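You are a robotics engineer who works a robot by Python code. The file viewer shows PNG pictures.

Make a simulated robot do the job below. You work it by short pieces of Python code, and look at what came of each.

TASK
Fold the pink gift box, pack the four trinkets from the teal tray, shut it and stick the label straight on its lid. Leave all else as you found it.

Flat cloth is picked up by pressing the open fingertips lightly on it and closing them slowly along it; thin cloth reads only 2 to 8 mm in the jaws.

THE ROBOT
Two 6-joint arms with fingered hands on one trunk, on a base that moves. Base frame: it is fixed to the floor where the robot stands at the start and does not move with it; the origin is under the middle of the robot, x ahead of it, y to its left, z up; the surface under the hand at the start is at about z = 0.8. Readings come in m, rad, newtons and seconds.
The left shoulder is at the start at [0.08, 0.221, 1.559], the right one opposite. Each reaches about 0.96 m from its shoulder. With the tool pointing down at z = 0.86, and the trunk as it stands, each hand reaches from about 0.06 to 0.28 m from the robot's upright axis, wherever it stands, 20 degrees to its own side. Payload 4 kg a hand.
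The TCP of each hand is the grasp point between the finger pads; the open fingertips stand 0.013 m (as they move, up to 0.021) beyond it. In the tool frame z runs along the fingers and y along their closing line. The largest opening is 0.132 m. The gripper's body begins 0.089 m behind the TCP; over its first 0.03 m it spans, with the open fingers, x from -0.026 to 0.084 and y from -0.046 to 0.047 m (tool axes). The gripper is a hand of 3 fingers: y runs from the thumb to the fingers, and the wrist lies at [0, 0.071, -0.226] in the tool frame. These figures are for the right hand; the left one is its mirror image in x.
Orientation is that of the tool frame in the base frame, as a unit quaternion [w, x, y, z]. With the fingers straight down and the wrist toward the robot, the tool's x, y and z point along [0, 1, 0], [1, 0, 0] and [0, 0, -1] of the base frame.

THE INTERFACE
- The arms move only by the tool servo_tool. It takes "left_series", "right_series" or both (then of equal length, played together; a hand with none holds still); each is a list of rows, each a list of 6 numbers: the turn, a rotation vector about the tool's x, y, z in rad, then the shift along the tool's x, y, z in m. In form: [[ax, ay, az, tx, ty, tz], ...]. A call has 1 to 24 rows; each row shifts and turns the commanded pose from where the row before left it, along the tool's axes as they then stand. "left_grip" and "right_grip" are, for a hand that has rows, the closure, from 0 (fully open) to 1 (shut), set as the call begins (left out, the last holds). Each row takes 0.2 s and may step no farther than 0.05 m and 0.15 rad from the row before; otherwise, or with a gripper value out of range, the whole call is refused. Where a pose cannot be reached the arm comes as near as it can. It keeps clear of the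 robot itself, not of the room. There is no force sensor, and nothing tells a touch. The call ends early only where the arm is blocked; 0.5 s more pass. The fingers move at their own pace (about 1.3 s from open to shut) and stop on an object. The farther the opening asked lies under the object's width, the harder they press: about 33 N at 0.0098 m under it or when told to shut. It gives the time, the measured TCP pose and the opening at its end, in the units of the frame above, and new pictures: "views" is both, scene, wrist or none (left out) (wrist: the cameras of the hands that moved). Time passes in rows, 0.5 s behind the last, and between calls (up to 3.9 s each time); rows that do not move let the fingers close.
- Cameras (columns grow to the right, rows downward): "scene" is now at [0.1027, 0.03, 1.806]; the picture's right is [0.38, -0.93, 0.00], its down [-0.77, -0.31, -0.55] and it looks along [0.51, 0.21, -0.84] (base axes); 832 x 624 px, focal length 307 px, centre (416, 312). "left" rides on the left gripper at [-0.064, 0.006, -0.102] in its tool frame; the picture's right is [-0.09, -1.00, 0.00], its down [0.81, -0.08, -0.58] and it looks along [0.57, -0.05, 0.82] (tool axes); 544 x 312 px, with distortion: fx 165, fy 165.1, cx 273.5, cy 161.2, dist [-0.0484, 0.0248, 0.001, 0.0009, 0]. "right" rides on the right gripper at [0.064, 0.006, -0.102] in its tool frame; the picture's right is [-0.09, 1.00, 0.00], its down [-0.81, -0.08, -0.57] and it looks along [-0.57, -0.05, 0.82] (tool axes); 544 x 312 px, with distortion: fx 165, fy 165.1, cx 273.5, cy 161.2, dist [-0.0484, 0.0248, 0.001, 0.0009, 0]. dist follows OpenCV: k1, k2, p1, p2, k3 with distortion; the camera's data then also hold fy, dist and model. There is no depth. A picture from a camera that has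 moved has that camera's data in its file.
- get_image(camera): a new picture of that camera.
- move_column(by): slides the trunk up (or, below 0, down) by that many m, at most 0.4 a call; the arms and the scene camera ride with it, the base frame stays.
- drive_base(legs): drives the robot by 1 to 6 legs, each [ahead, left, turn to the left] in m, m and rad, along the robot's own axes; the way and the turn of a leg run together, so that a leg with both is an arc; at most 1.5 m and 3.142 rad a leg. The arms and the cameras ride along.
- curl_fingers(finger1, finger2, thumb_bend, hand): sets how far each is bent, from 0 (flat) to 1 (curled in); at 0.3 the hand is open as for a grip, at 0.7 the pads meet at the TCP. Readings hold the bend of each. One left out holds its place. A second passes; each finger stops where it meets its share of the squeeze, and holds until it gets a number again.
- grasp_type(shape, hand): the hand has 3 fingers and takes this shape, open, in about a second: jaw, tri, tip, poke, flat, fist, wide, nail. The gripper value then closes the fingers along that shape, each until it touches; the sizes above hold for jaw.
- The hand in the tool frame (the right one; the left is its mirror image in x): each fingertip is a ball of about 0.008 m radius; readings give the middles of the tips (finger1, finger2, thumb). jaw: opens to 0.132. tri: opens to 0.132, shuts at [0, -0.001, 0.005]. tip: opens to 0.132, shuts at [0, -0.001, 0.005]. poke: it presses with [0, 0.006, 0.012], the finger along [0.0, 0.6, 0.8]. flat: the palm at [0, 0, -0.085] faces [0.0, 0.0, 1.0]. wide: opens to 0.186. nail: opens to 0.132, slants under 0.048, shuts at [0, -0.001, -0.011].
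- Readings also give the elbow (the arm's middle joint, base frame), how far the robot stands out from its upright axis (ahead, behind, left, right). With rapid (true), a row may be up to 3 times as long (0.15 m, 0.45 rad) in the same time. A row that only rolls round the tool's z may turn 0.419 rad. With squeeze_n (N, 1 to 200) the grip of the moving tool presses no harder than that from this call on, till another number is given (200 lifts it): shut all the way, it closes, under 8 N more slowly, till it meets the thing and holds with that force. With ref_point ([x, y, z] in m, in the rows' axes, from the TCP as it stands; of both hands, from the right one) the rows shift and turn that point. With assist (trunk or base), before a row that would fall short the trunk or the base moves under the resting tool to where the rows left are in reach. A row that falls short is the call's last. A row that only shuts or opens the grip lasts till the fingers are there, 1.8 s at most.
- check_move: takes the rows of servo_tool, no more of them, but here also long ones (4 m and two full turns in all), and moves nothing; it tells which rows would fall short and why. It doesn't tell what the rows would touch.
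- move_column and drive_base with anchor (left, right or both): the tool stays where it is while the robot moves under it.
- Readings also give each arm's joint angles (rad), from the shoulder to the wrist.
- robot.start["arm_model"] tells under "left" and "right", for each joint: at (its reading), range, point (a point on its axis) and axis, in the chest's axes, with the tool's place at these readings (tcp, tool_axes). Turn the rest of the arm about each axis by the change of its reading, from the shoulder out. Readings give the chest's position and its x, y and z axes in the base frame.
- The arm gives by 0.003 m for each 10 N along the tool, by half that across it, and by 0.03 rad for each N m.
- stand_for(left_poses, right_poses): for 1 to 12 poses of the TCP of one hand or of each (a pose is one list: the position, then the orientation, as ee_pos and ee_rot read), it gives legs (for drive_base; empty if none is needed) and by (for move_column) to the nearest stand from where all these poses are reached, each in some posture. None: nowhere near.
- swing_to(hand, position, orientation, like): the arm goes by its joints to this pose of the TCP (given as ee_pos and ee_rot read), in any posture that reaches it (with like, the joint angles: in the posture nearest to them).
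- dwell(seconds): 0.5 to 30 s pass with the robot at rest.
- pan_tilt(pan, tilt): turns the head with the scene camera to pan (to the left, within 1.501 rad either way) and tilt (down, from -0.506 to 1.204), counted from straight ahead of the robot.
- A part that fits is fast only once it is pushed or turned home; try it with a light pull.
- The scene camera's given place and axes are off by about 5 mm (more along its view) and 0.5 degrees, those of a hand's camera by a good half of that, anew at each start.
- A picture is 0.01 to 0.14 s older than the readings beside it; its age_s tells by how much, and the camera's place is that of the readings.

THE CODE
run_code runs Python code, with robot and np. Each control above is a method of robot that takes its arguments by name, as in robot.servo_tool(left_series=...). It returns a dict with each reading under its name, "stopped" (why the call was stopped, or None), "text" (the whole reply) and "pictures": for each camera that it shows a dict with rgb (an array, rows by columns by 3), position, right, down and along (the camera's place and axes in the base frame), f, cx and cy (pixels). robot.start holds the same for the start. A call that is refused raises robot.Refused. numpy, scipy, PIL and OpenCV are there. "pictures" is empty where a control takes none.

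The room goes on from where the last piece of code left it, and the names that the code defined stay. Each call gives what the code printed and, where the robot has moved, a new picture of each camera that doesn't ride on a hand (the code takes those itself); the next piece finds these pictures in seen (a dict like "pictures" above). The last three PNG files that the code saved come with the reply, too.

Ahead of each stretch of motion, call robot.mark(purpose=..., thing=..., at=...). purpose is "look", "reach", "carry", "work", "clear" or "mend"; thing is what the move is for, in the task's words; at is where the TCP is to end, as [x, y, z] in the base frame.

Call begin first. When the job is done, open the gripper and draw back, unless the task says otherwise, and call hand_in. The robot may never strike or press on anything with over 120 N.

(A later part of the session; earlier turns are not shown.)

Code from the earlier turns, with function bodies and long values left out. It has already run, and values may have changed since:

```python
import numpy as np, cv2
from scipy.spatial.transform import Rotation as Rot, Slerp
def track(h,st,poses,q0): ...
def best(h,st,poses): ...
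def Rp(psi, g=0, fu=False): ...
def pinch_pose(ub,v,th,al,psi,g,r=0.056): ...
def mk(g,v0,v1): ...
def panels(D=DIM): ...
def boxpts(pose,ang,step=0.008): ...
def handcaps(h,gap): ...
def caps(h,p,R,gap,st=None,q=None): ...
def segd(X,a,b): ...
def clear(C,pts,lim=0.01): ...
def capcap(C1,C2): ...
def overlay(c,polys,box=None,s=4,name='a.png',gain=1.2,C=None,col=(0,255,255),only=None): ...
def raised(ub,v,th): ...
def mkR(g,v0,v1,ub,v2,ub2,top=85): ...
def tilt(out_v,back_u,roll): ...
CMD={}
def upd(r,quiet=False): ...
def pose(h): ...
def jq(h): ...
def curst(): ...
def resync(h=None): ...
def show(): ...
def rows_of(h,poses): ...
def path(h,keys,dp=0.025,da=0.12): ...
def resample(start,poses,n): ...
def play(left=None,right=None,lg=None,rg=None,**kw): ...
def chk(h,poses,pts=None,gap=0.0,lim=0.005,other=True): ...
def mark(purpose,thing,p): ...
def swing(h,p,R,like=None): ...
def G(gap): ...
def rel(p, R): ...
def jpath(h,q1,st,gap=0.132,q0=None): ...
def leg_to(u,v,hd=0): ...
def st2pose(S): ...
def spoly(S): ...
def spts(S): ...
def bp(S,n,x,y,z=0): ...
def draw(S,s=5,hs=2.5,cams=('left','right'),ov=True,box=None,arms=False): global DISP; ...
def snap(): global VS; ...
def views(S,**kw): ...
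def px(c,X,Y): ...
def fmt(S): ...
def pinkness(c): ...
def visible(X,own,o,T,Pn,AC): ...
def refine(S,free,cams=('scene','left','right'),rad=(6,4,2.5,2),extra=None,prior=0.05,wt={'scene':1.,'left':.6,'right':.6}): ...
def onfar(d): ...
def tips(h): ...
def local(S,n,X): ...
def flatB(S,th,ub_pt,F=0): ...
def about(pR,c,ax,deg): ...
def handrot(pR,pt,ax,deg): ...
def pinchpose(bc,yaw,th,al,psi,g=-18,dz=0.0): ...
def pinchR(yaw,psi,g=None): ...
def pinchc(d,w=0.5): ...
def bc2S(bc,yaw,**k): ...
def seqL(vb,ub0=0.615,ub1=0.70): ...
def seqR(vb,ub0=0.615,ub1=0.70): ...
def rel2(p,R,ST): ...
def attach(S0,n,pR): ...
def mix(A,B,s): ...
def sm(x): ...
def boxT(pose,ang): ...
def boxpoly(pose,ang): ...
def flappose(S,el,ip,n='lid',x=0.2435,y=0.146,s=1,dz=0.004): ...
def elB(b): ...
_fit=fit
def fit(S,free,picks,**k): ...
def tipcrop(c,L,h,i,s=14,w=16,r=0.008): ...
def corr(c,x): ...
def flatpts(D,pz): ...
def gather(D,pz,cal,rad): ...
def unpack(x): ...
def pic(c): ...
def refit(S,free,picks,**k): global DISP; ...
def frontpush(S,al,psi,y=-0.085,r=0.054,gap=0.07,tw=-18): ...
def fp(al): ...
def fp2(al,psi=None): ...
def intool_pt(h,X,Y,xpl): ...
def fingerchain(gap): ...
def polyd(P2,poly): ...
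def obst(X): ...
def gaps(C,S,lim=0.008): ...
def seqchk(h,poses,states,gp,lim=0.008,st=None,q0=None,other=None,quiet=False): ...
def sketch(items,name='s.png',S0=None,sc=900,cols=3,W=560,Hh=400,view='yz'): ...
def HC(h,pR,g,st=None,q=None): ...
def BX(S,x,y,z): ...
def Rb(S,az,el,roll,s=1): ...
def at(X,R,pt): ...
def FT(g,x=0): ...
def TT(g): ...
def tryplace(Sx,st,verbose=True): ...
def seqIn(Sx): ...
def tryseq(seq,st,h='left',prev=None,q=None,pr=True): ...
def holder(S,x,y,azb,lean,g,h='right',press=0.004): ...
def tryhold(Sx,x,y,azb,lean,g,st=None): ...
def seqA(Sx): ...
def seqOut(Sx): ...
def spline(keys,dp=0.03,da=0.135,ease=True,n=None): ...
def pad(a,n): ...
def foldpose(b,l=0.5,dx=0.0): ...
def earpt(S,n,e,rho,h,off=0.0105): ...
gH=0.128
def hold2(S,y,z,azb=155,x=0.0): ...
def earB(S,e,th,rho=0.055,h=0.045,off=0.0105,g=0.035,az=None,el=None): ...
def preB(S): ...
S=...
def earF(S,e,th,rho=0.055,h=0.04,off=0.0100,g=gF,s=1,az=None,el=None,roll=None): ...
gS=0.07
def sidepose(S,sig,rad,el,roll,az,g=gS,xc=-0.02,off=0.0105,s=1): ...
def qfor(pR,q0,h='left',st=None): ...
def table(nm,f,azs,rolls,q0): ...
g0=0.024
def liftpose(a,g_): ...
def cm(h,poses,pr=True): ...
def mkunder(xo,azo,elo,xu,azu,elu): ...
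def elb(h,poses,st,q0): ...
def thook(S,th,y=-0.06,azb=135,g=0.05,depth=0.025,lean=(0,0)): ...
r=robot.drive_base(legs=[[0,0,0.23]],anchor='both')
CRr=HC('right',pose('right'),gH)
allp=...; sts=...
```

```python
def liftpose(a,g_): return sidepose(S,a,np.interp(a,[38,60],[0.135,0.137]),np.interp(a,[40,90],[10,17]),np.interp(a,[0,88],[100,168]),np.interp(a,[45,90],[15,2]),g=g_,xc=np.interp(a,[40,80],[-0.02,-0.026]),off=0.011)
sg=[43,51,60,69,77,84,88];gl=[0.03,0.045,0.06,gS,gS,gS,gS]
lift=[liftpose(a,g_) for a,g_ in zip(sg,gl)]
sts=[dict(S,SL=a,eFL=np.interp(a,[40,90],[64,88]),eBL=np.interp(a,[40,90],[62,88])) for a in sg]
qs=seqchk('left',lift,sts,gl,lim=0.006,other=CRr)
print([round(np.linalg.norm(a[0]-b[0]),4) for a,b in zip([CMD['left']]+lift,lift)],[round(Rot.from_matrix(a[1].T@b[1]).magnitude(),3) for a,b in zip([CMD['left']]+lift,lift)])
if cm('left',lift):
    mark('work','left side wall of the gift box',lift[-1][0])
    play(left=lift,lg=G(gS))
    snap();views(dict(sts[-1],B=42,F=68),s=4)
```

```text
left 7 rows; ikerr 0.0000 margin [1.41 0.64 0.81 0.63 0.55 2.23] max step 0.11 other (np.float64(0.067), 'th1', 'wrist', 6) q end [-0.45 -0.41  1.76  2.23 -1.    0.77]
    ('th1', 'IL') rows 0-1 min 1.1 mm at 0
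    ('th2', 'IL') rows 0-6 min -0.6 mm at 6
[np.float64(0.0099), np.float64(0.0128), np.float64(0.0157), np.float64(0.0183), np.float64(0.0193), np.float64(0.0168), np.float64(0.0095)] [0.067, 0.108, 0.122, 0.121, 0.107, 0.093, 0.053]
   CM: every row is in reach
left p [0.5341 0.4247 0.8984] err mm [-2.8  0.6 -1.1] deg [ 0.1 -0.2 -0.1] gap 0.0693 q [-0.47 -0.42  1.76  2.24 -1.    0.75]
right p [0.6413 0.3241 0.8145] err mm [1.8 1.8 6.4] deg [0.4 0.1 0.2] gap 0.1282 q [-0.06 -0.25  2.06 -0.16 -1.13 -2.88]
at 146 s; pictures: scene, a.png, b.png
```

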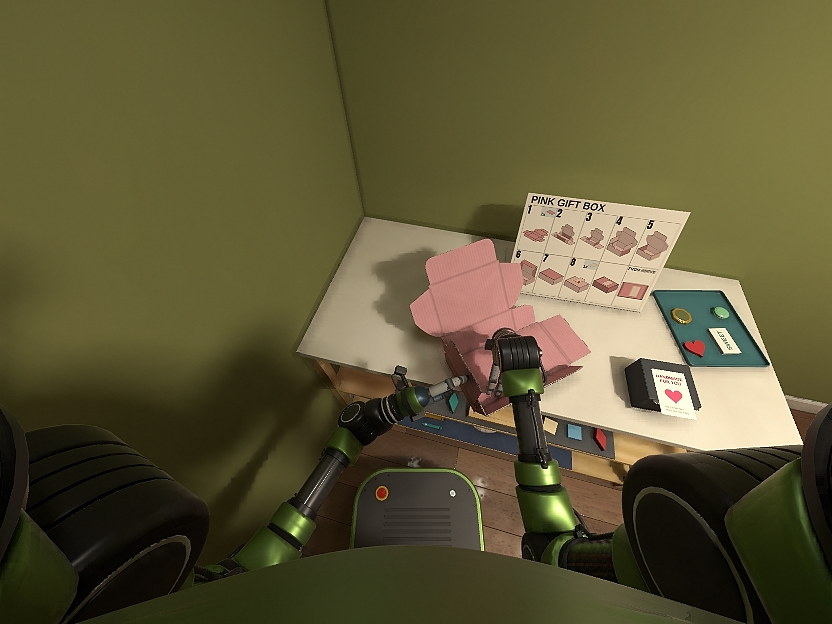

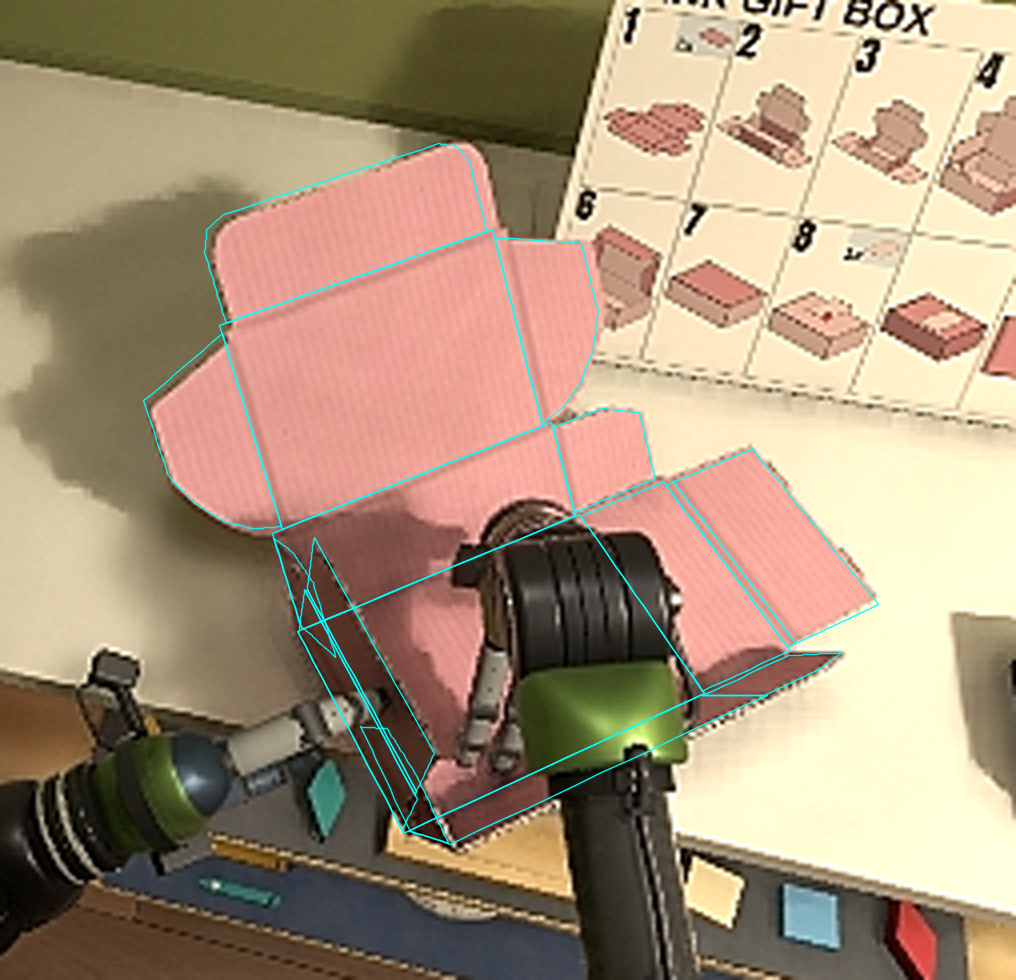

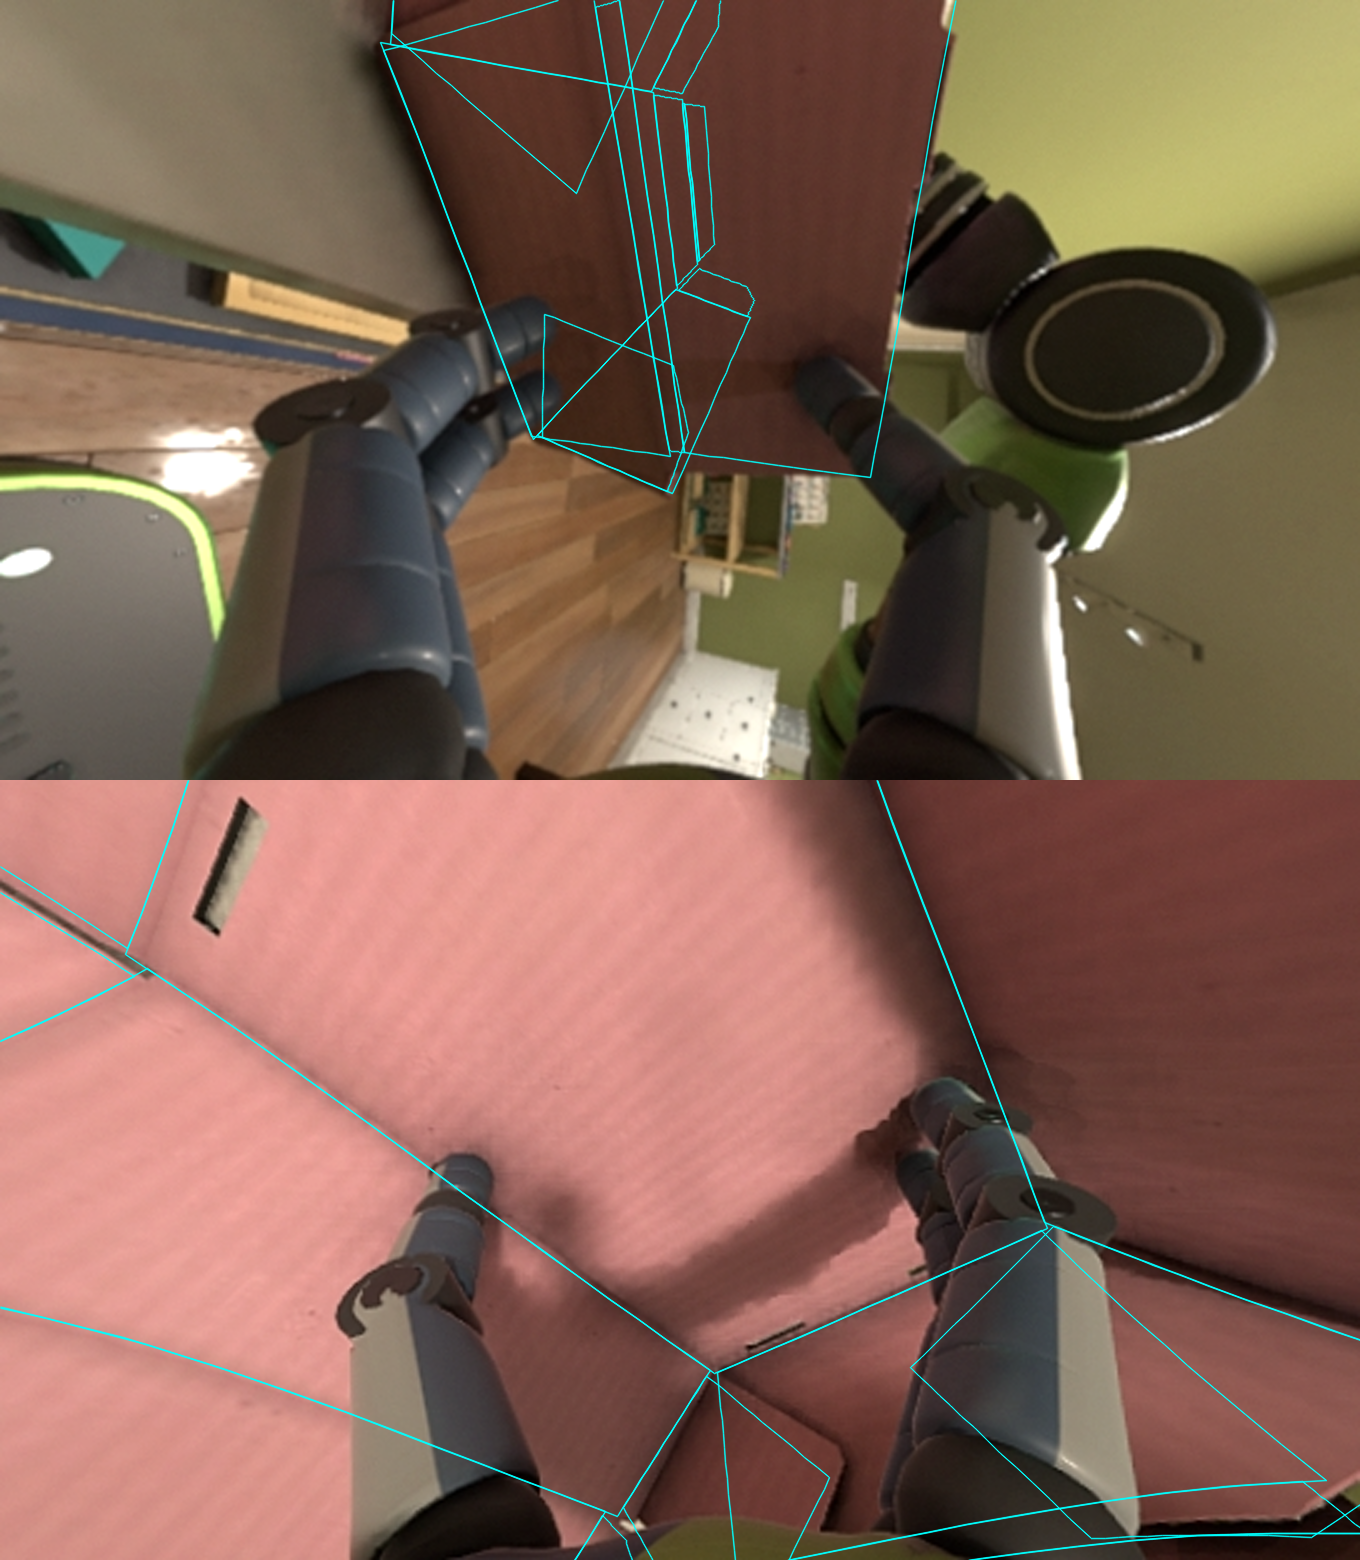

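```python
S.update(SL=88,B=47.5,F=69,eFL=88,eBL=88)
def rollpose(S,phi,r,g,yf=0.1292,xc=-0.026,az=0,roll=175,s=1,hz=0.078,hy=0.1175,elmin=17):
    """thumb tip on the inner wall's outer face at angle phi from upright, radius r; fingertips at y=yf"""
    a=np.radians(phi);ty=hy-r*np.sin(a)+0.0105*np.cos(a);tz=hz+r*np.cos(a)+0.0105*np.sin(a);d=g+0.017
    el=max(elmin,np.degrees(np.arcsin(np.clip((yf-ty)/d,-1,1))))
    return at(BX(S,xc,s*ty,tz),Rb(S,az,el,roll,s),TT(g))
def comp(h,poses,k=1.0):
    e=(CMD[h][0]-pose(h)[0])*k;return [(p+e*min(1,(i+1)/2),R) for i,(p,R) in enumerate(poses)]
phs=[6,14,22,30,37,42]
brk=[rollpose(S,a,0.060,gS,az=np.interp(a,[0,30],[1,-2]),roll=np.interp(a,[0,30],[170,175])) for a in phs]
sts=[dict(S,SL=90,tL=a,eFL=92,eBL=np.interp(a,[0,42],[90,100])) for a in phs]
qs=seqchk('left',brk,sts,gS,lim=0.006,other=CRr);seqchk('right',[pose('right')]*2,[sts[-1],dict(S,SL=114)],gH,lim=0.02)
for P_ in brk: print([local(S,'base',t).round(4).tolist() for t in np.array([FT(gS,-0.012),FT(gS,0.012),TT(gS)])@P_[1].T+P_[0]])
sketch([(sts[-1],[caps('left',*brk[-1],gS,curst(),qs[-1]),CRr],v_) for v_ in('yz','xz','xy')],sc=1200)
```

```text
left 6 rows; ikerr 0.0000 margin [1.31 0.77 0.7  0.6  1.03 1.77] max step 0.15 other (np.float64(0.031), 'th2', 'palm', 5) q end [-0.56 -0.34  1.86  1.88 -0.73  1.23]
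    ('th2', 'IL') rows 0-5 min -2.2 mm at 0
    ('f12', 'SL') rows 2-5 min -2.8 mm at 5
    ('f22', 'eFL') rows 2-5 min 4.8 mm at 3
    ('f22', 'SL') rows 2-5 min -1.0 mm at 3
right 2 rows; ikerr 0.0000 margin [1.8  0.91 0.52 2.7  0.88 0.12] max step 0.00 other (9,) q end [-0.07 -0.24  2.05 -0.17 -1.13 -2.88]
    ('f11', 'F') rows 0-1 min 15.5 mm at 0
    ('f12', 'base') rows 0-1 min -1.4 mm at 0
    ('f12', 'F') rows 0-1 min 9.2 mm at 0
    ('f12', 'table') rows 0-1 min 0.6 mm at 0
    ('f22', 'base') rows 0-1 min -1.3 mm at 0
    ('f22', 'table') rows 0-1 min 0.7 mm at 0
    ('th1', 'B') rows 0-1 min 19.6 mm at 0
    ('th2', 'base') rows 0-1 min -1.6 mm at 0
    ('th2', 'B') rows 0-1 min 5.2 mm at 0
    ('th2', 'table') rows 0-1 min 0.4 mm at 0
    ('body', 'IL') rows 0-1 min 6.5 mm at 1
    ('palm', 'IL') rows 1-1 min 14.2 mm at 1
    ('neck', 'IL') rows 1-1 min 10.3 mm at 1
[[-0.0007, 0.1455, 0.0581], [-0.0244, 0.1464, 0.0545], [-0.026, 0.1217, 0.1388]]
[[-0.0023, 0.1368, 0.0575], [-0.0261, 0.1379, 0.0545], [-0.026, 0.1132, 0.1388]]
[[-0.004, 0.1282, 0.0558], [-0.0278, 0.1295, 0.0533], [-0.026, 0.1048, 0.1376]]
[[-0.0054, 0.1271, 0.0555], [-0.0293, 0.1287, 0.0535], [-0.026, 0.0966, 0.1352]]
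[[-0.0052, 0.127, 0.0555], [-0.029, 0.1288, 0.0536], [-0.026, 0.0898, 0.1322]]
[[-0.005, 0.1269, 0.0553], [-0.0288, 0.1288, 0.0535], [-0.026, 0.0852, 0.1296]]
at 146 s; pictures: s.png
```

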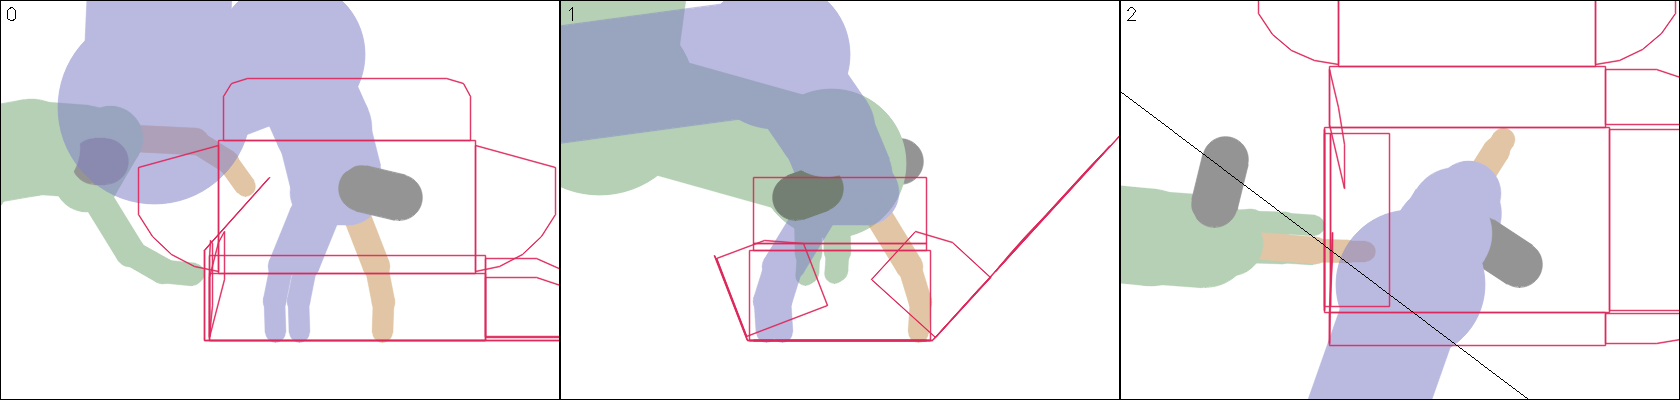

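```python
import inspect
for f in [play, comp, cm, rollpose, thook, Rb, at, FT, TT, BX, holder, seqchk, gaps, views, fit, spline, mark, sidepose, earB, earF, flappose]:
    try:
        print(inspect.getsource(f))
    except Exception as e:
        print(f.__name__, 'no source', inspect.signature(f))
print(S)
snap(); views(S)
```

```text
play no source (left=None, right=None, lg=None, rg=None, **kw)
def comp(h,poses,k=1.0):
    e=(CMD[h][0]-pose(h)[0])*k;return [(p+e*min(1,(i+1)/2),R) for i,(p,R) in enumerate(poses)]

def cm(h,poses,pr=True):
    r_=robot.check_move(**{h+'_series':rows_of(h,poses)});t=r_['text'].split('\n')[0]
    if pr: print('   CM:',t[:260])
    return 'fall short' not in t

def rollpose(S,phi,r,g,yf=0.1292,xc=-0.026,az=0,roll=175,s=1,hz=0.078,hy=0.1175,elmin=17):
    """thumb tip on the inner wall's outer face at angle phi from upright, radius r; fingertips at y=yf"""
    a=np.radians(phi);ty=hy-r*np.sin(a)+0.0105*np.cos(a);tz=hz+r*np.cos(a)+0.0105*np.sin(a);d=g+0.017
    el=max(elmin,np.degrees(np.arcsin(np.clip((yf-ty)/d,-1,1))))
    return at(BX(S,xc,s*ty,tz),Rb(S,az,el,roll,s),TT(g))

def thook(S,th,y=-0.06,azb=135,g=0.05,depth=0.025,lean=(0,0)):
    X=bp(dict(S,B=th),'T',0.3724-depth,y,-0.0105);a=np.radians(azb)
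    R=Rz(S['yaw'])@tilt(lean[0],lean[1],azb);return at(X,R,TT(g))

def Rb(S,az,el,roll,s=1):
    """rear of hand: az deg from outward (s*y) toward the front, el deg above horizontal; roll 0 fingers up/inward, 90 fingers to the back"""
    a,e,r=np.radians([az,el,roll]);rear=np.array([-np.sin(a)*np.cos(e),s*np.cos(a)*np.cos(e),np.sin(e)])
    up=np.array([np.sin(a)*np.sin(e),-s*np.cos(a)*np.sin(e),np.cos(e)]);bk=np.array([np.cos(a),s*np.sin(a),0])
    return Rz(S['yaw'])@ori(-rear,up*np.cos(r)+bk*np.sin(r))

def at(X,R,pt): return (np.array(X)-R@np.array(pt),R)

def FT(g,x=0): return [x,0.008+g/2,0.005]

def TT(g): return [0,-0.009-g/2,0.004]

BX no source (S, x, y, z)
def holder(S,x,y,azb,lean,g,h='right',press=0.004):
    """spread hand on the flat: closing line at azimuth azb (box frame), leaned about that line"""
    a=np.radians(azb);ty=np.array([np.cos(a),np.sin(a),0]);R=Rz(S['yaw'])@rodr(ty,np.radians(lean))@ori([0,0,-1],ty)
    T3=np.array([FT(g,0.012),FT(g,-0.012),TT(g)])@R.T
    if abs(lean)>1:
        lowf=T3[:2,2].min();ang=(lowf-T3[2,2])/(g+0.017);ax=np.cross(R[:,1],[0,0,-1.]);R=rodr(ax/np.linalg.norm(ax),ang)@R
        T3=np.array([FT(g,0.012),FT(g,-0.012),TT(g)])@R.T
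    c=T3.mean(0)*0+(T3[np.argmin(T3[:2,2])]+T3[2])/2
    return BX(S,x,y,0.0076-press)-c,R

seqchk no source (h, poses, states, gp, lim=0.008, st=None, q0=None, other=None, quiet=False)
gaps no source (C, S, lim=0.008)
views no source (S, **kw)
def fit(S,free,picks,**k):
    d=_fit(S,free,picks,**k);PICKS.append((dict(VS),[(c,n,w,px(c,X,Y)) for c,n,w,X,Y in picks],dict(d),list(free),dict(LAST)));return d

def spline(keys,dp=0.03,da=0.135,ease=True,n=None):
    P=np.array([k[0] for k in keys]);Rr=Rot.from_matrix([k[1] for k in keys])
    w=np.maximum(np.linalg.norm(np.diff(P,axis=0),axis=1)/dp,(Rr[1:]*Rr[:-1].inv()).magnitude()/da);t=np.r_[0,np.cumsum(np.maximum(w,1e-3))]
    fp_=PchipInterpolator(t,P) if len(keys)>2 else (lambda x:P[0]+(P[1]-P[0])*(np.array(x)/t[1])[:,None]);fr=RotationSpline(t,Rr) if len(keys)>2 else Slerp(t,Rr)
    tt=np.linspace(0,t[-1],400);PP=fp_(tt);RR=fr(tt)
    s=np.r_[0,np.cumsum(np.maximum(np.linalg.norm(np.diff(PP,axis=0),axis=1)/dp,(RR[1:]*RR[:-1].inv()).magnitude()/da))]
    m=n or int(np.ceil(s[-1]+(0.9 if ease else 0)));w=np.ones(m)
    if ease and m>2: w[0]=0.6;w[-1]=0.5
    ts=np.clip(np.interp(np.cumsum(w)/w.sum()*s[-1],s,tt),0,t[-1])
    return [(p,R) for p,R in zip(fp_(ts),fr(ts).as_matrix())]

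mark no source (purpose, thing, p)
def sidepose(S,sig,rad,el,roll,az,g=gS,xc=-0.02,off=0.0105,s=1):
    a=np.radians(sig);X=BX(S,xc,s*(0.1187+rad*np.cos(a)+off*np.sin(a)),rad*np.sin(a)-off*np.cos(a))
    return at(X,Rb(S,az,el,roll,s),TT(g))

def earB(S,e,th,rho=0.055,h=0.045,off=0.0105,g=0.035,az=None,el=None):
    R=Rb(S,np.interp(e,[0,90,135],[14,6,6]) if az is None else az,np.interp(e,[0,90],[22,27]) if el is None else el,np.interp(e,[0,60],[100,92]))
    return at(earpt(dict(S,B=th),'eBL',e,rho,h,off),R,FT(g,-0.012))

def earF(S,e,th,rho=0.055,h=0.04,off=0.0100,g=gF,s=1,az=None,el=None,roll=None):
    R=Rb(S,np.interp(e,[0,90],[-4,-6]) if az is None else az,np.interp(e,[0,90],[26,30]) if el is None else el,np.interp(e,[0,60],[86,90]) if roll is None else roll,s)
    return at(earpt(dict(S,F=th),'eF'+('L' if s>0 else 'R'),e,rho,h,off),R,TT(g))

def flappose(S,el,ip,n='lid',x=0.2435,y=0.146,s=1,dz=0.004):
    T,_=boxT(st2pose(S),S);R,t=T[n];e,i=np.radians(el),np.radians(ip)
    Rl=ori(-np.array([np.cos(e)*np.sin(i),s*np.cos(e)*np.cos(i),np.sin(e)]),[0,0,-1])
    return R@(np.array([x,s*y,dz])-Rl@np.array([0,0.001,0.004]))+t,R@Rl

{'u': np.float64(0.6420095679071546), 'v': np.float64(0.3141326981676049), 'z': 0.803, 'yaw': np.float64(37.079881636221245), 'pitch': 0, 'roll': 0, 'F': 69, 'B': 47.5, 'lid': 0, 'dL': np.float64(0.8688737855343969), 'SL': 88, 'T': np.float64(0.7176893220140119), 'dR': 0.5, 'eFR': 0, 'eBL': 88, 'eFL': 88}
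at 146 s; pictures: a.png, b.png
```

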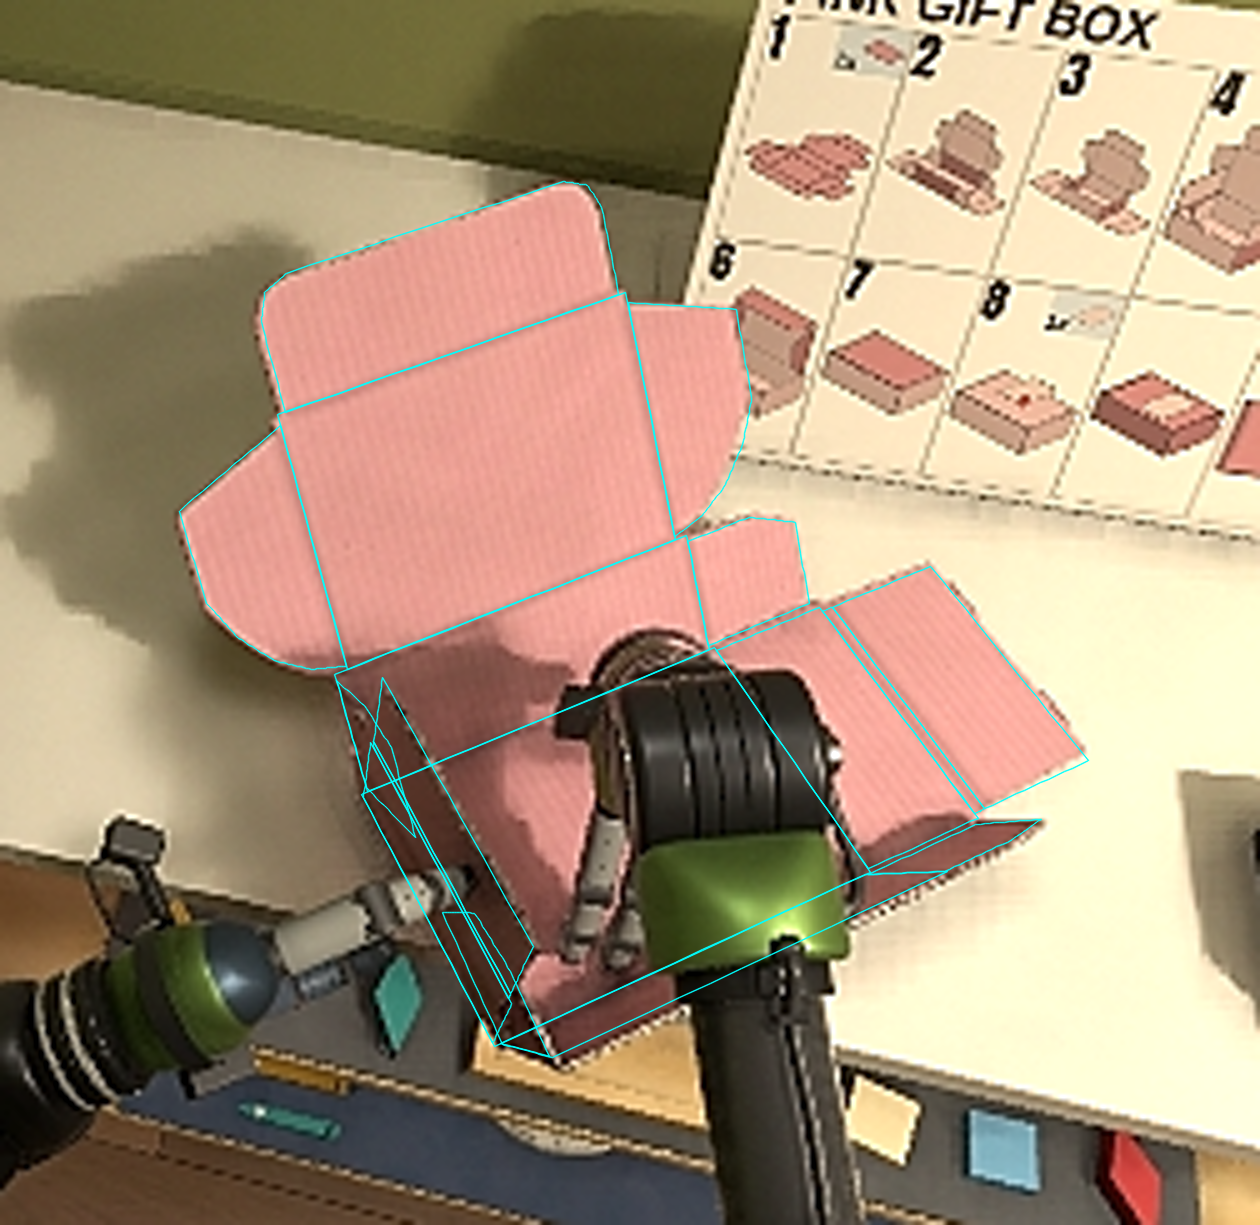

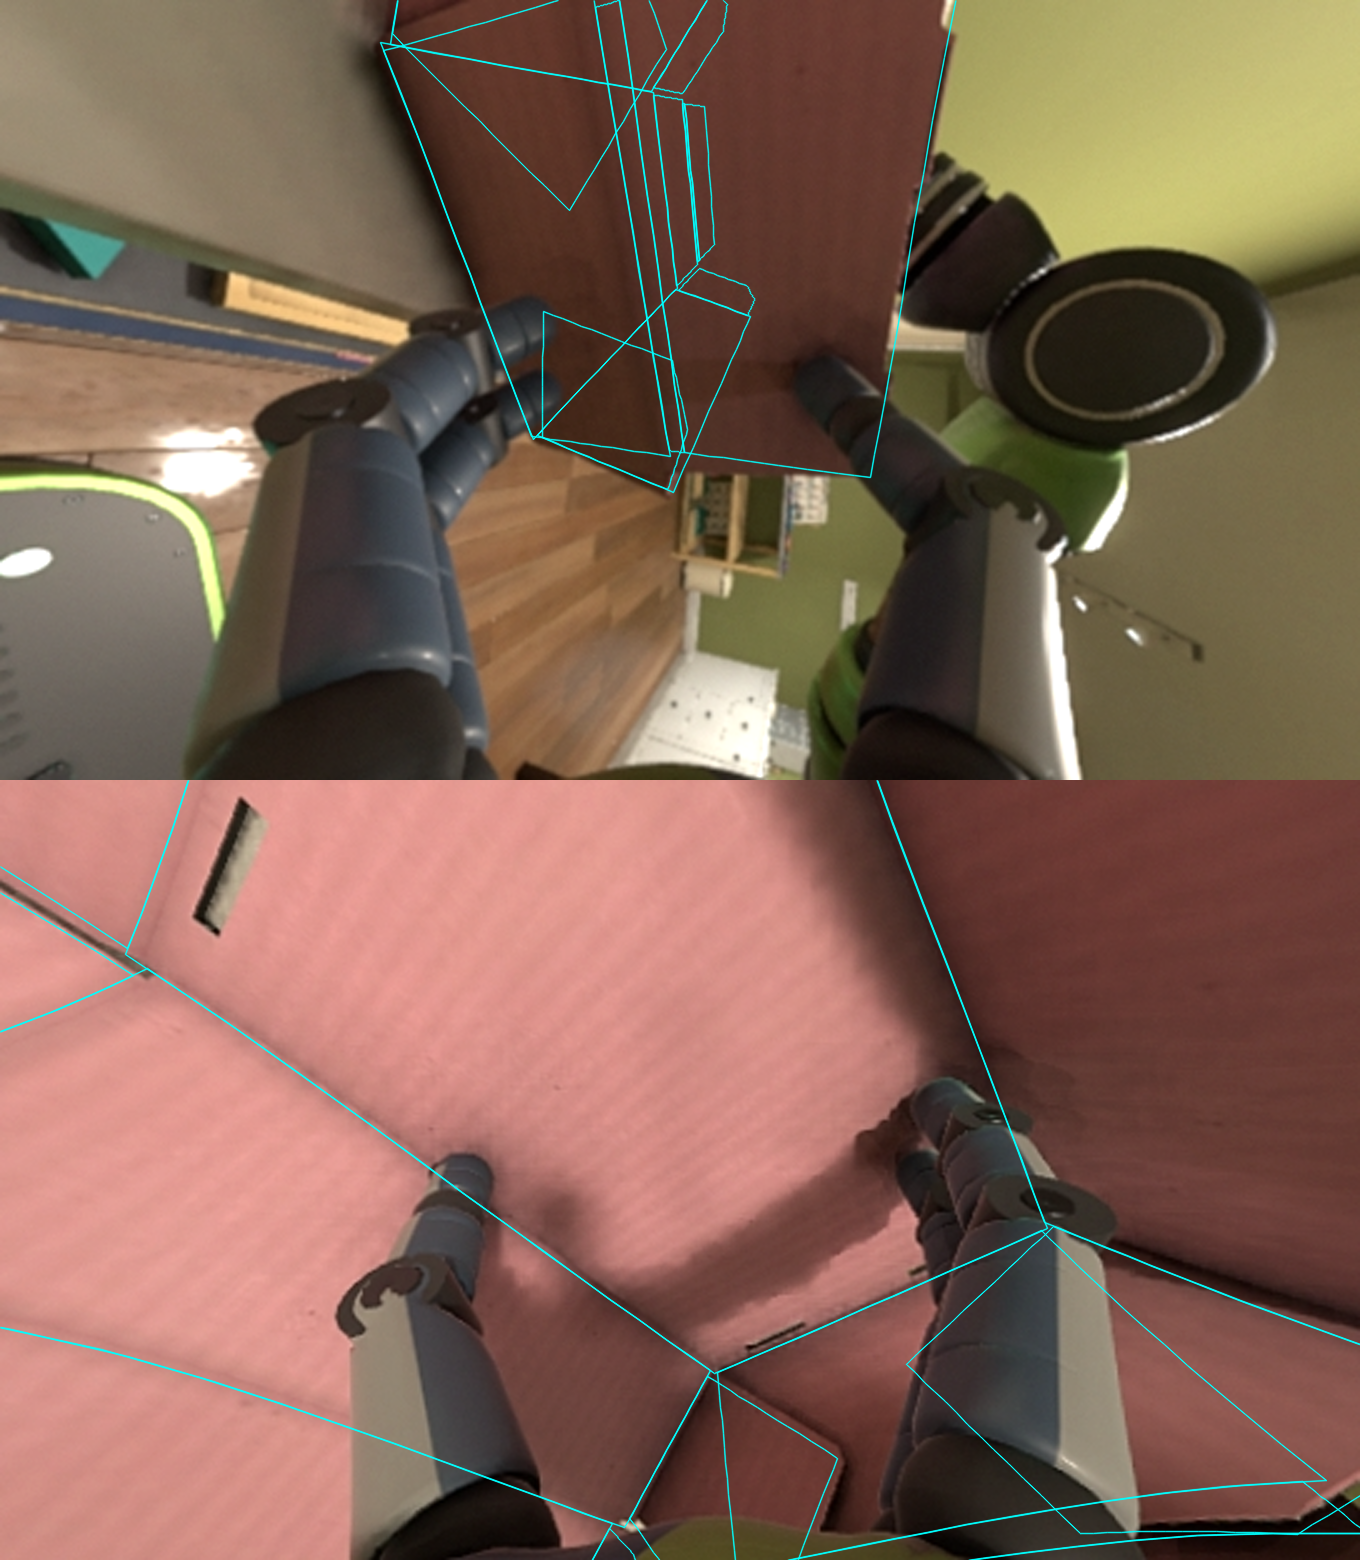

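```python
print(len(brk))
for p,R in brk: print(np.round(p,4))
print(CMD['left'][0], pose('left')[0])
P=comp('left',brk)
if cm('left',P):
    mark('work','pink gift box: roll the left inner wall over',brk[-1][0])
    r=play(left=P)
    print(r['text'][:900])
    snap(); views(dict(S,tL=21,IL=21))
```

```text
6
[0.5433 0.4128 0.9014]
[0.5478 0.4055 0.9012]
[0.5523 0.3983 0.8999]
[0.5546 0.3942 0.8991]
[0.5568 0.3915 0.898 ]
[0.5583 0.3896 0.8968]
[0.5369 0.4241 0.8995] [0.5341 0.4247 0.8984]
   CM: every row is in reach
left p [0.5588 0.3892 0.8986] err mm [-2.4  0.2  0.7] deg [-0.  -0.4 -0.1] gap 0.0713 q [-0.57 -0.34  1.87  1.88 -0.72  1.23]
right p [0.6412 0.3242 0.8144] err mm [1.6 1.9 6.3] deg [0.4 0.1 0.2] gap 0.1279 q [-0.06 -0.25  2.06 -0.16 -1.13 -2.88]
t: 147.7
left_ee_pos: [0.6376, 0.2391, 0.8986]
left_ee_rot: [0.113, -0.117, 0.859, -0.486]
left_finger_gap: 0.0713
left_shape: jaw
left_bend: [0.49, 0.49, 0.48]
left_fingertips: [[-0.0122, 0.0427, 0.006], [0.0123, 0.0426, 0.0053], [-0.0012, -0.0451, 0.0038]]
left_joint angles: [-0.571, -0.34, 0.0, 1.868, 1.881, -0.717, 1.225]
left_elbow: [0.2762, 0.6459, 1.0067]
right_ee_pos: [0.7014, 0.1558, 0.8144]
right_ee_rot: [0.002, -0.639, 0.769, 0.003]
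right_finger_gap: 0.1279
right_shape: jaw
right_bend: [0.31, 0.31, 0.31]
right_fingertips: [[0.0121, 0.0717, 0.0047], [-0.0114, 0.072, 0.0044], [-0.0003, -0.0729, 0.0034]]
right_joint angles: [-0.065, -0.251, 0.0, 2.059, -0.162, -1.129, -2.883]
right_elbow: [0.2924, 0.1493, 0.9958]
left joints allow a turn about the tool's z of: [5.236, -0.698]
trunk travel left (down, up): [-0.623, 0.217]
robot x, y, heading: [0.2701, 0.3767, -0.011]
stands out: [
at 148 s; pictures: scene, a.png, b.png
```

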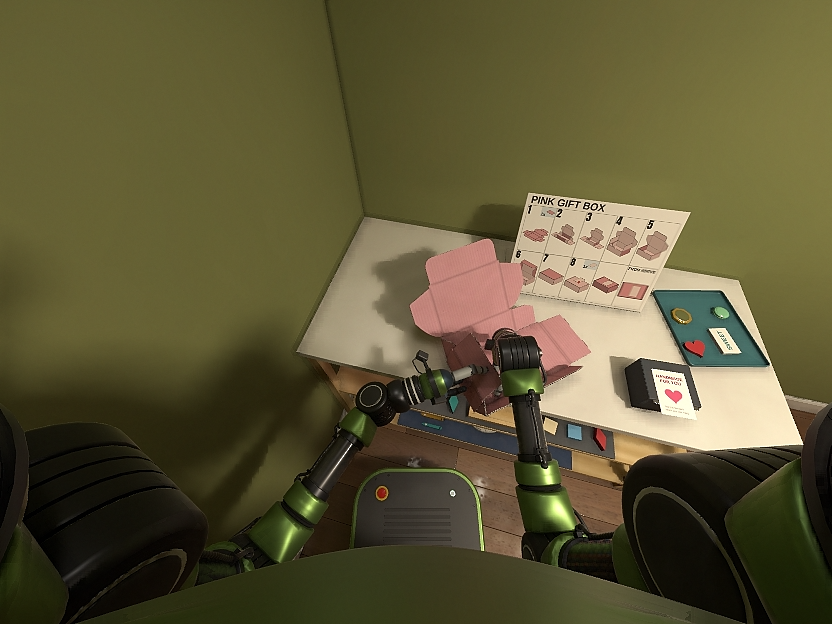

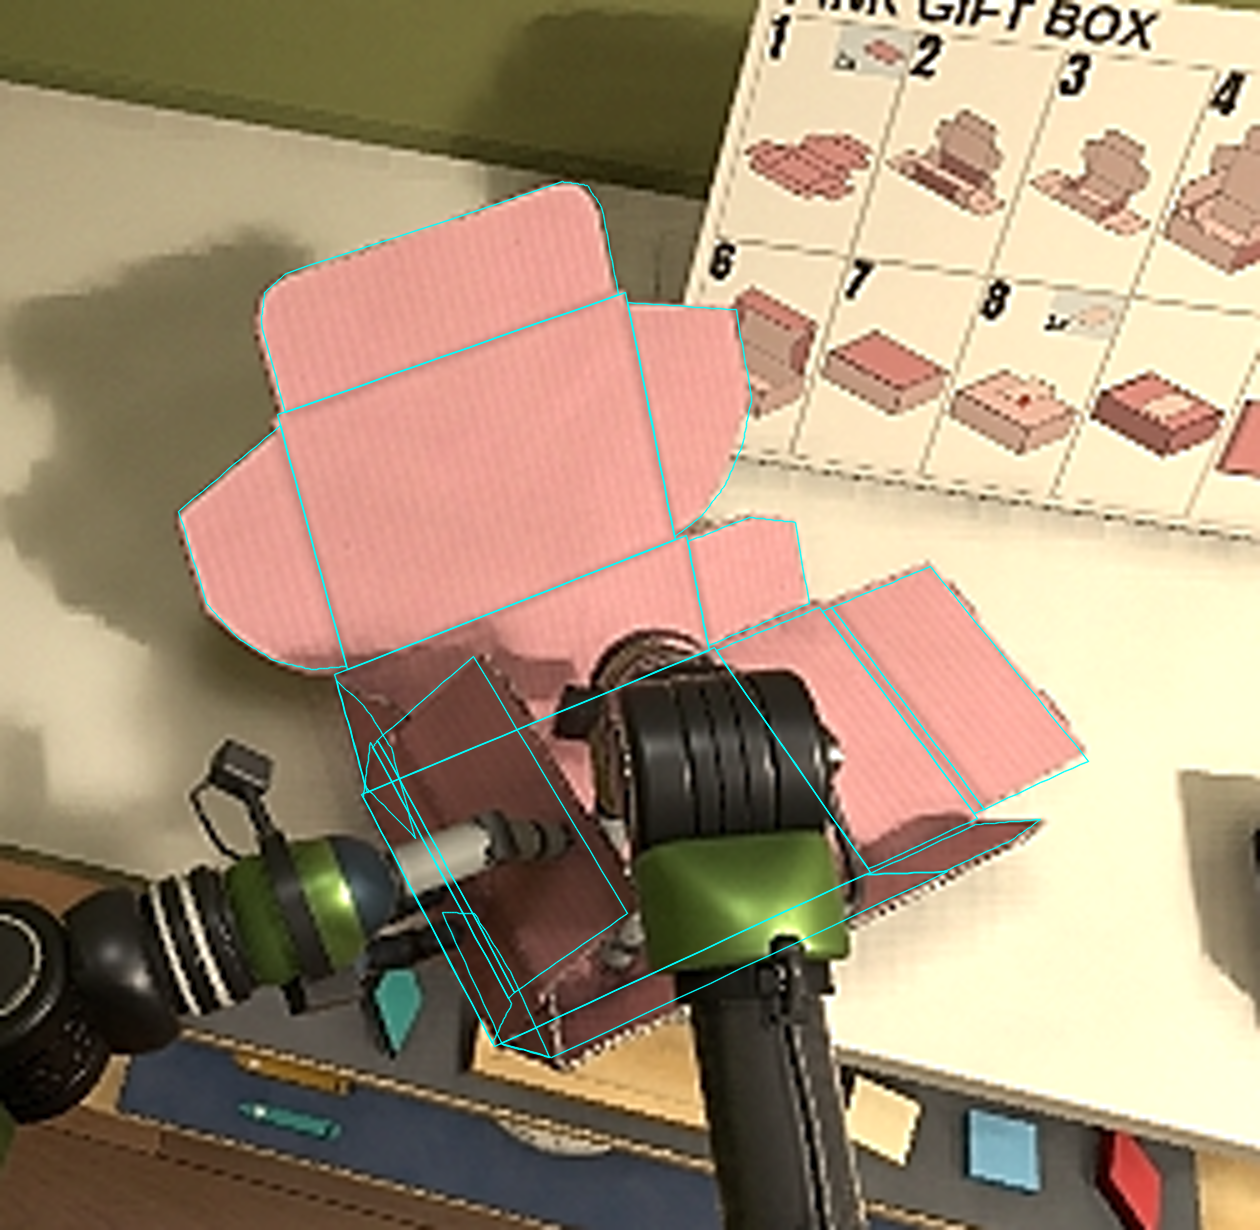

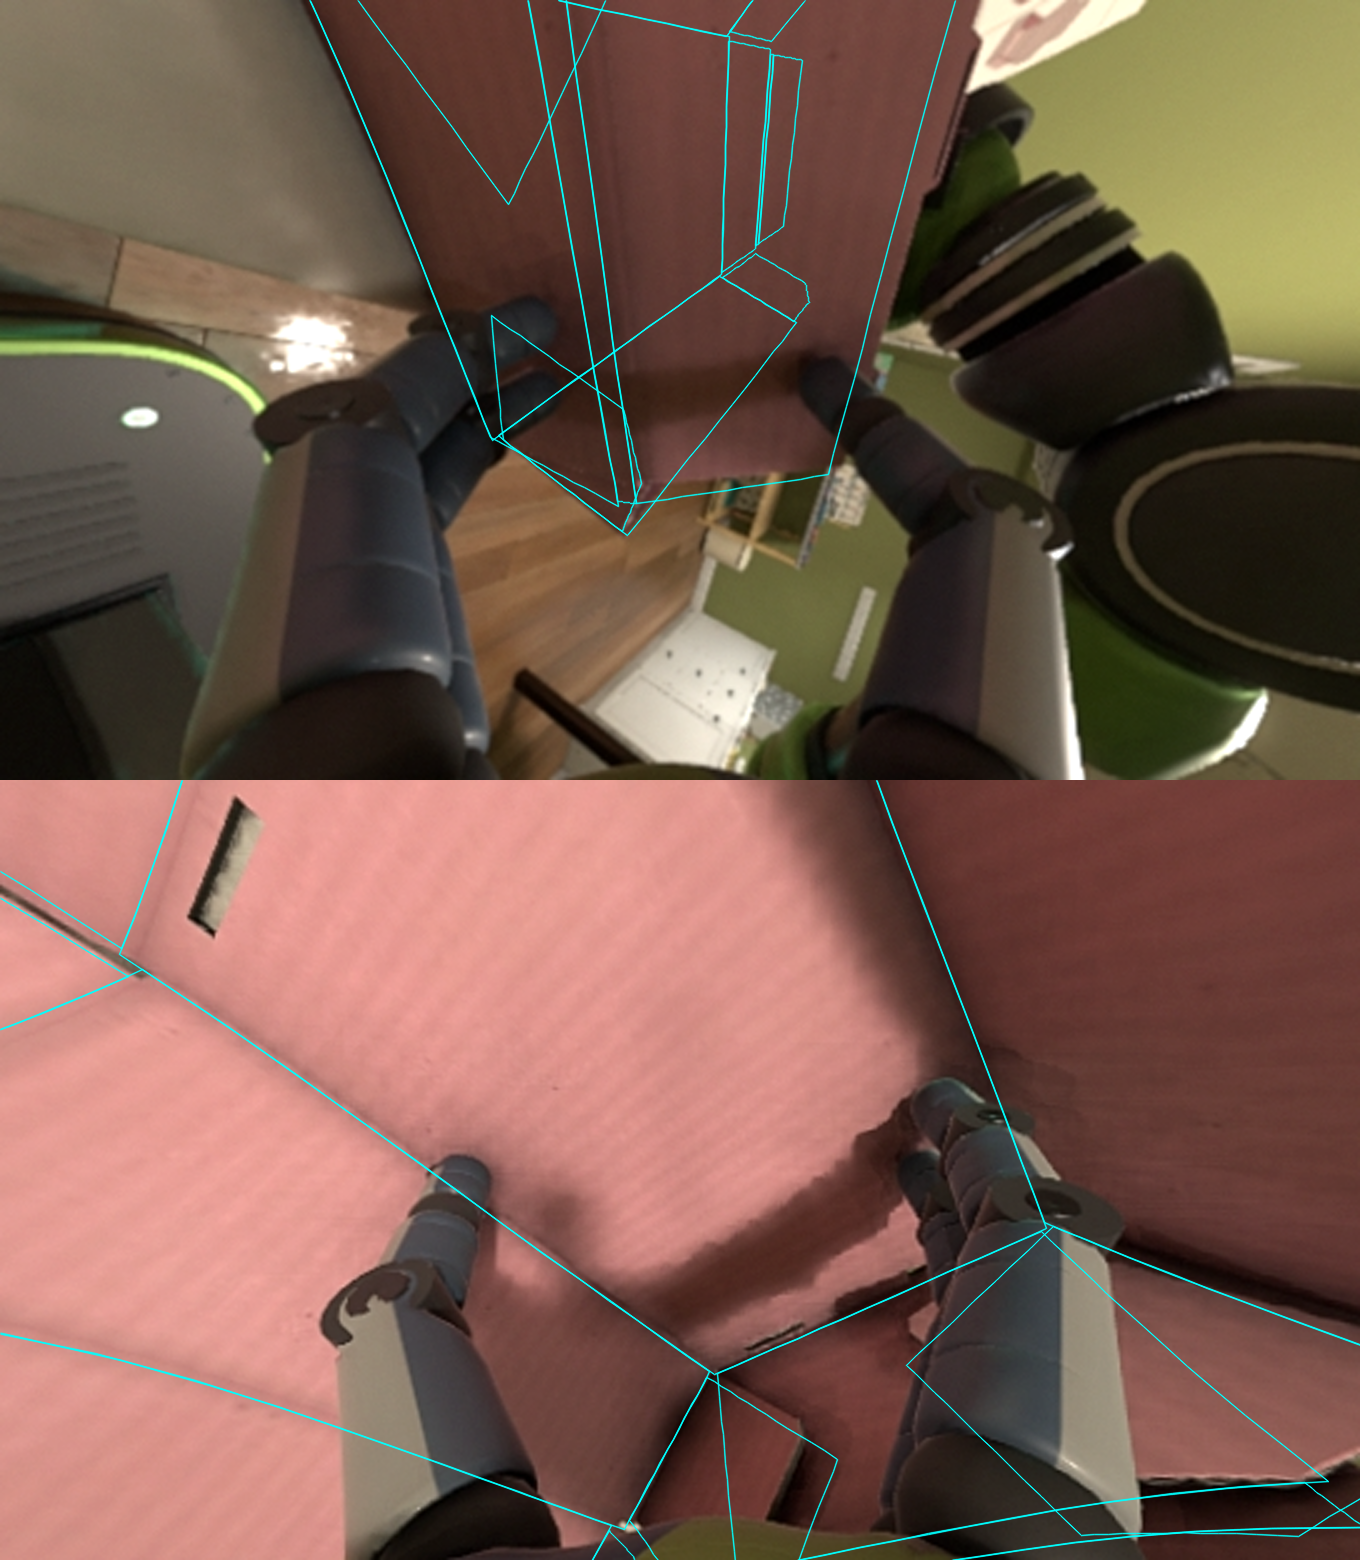

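```python
from PIL import Image
import cv2
def rawv(c,box=None,s=3,name='c.png',gam=0.8):
    im=VS[c]['rgb']
    if box: im=im[box[1]:box[3],box[0]:box[2]]
    im=(255*(im/255.0)**gam).astype(np.uint8)
    im=cv2.resize(im,None,fx=s,fy=s,interpolation=cv2.INTER_CUBIC);Image.fromarray(im).save(name)
print(VS.keys())
rawv('scene',(420,300,560,430),9,'c.png',0.7)
rawv('left',None,2.5,'d.png',0.6)
rawv('right',None,2.5,'e.png',0.6)
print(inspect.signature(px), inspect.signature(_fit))
```

```text
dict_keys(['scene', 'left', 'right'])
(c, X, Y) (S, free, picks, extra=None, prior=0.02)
at 148 s; pictures: c.png, d.png, e.png
```

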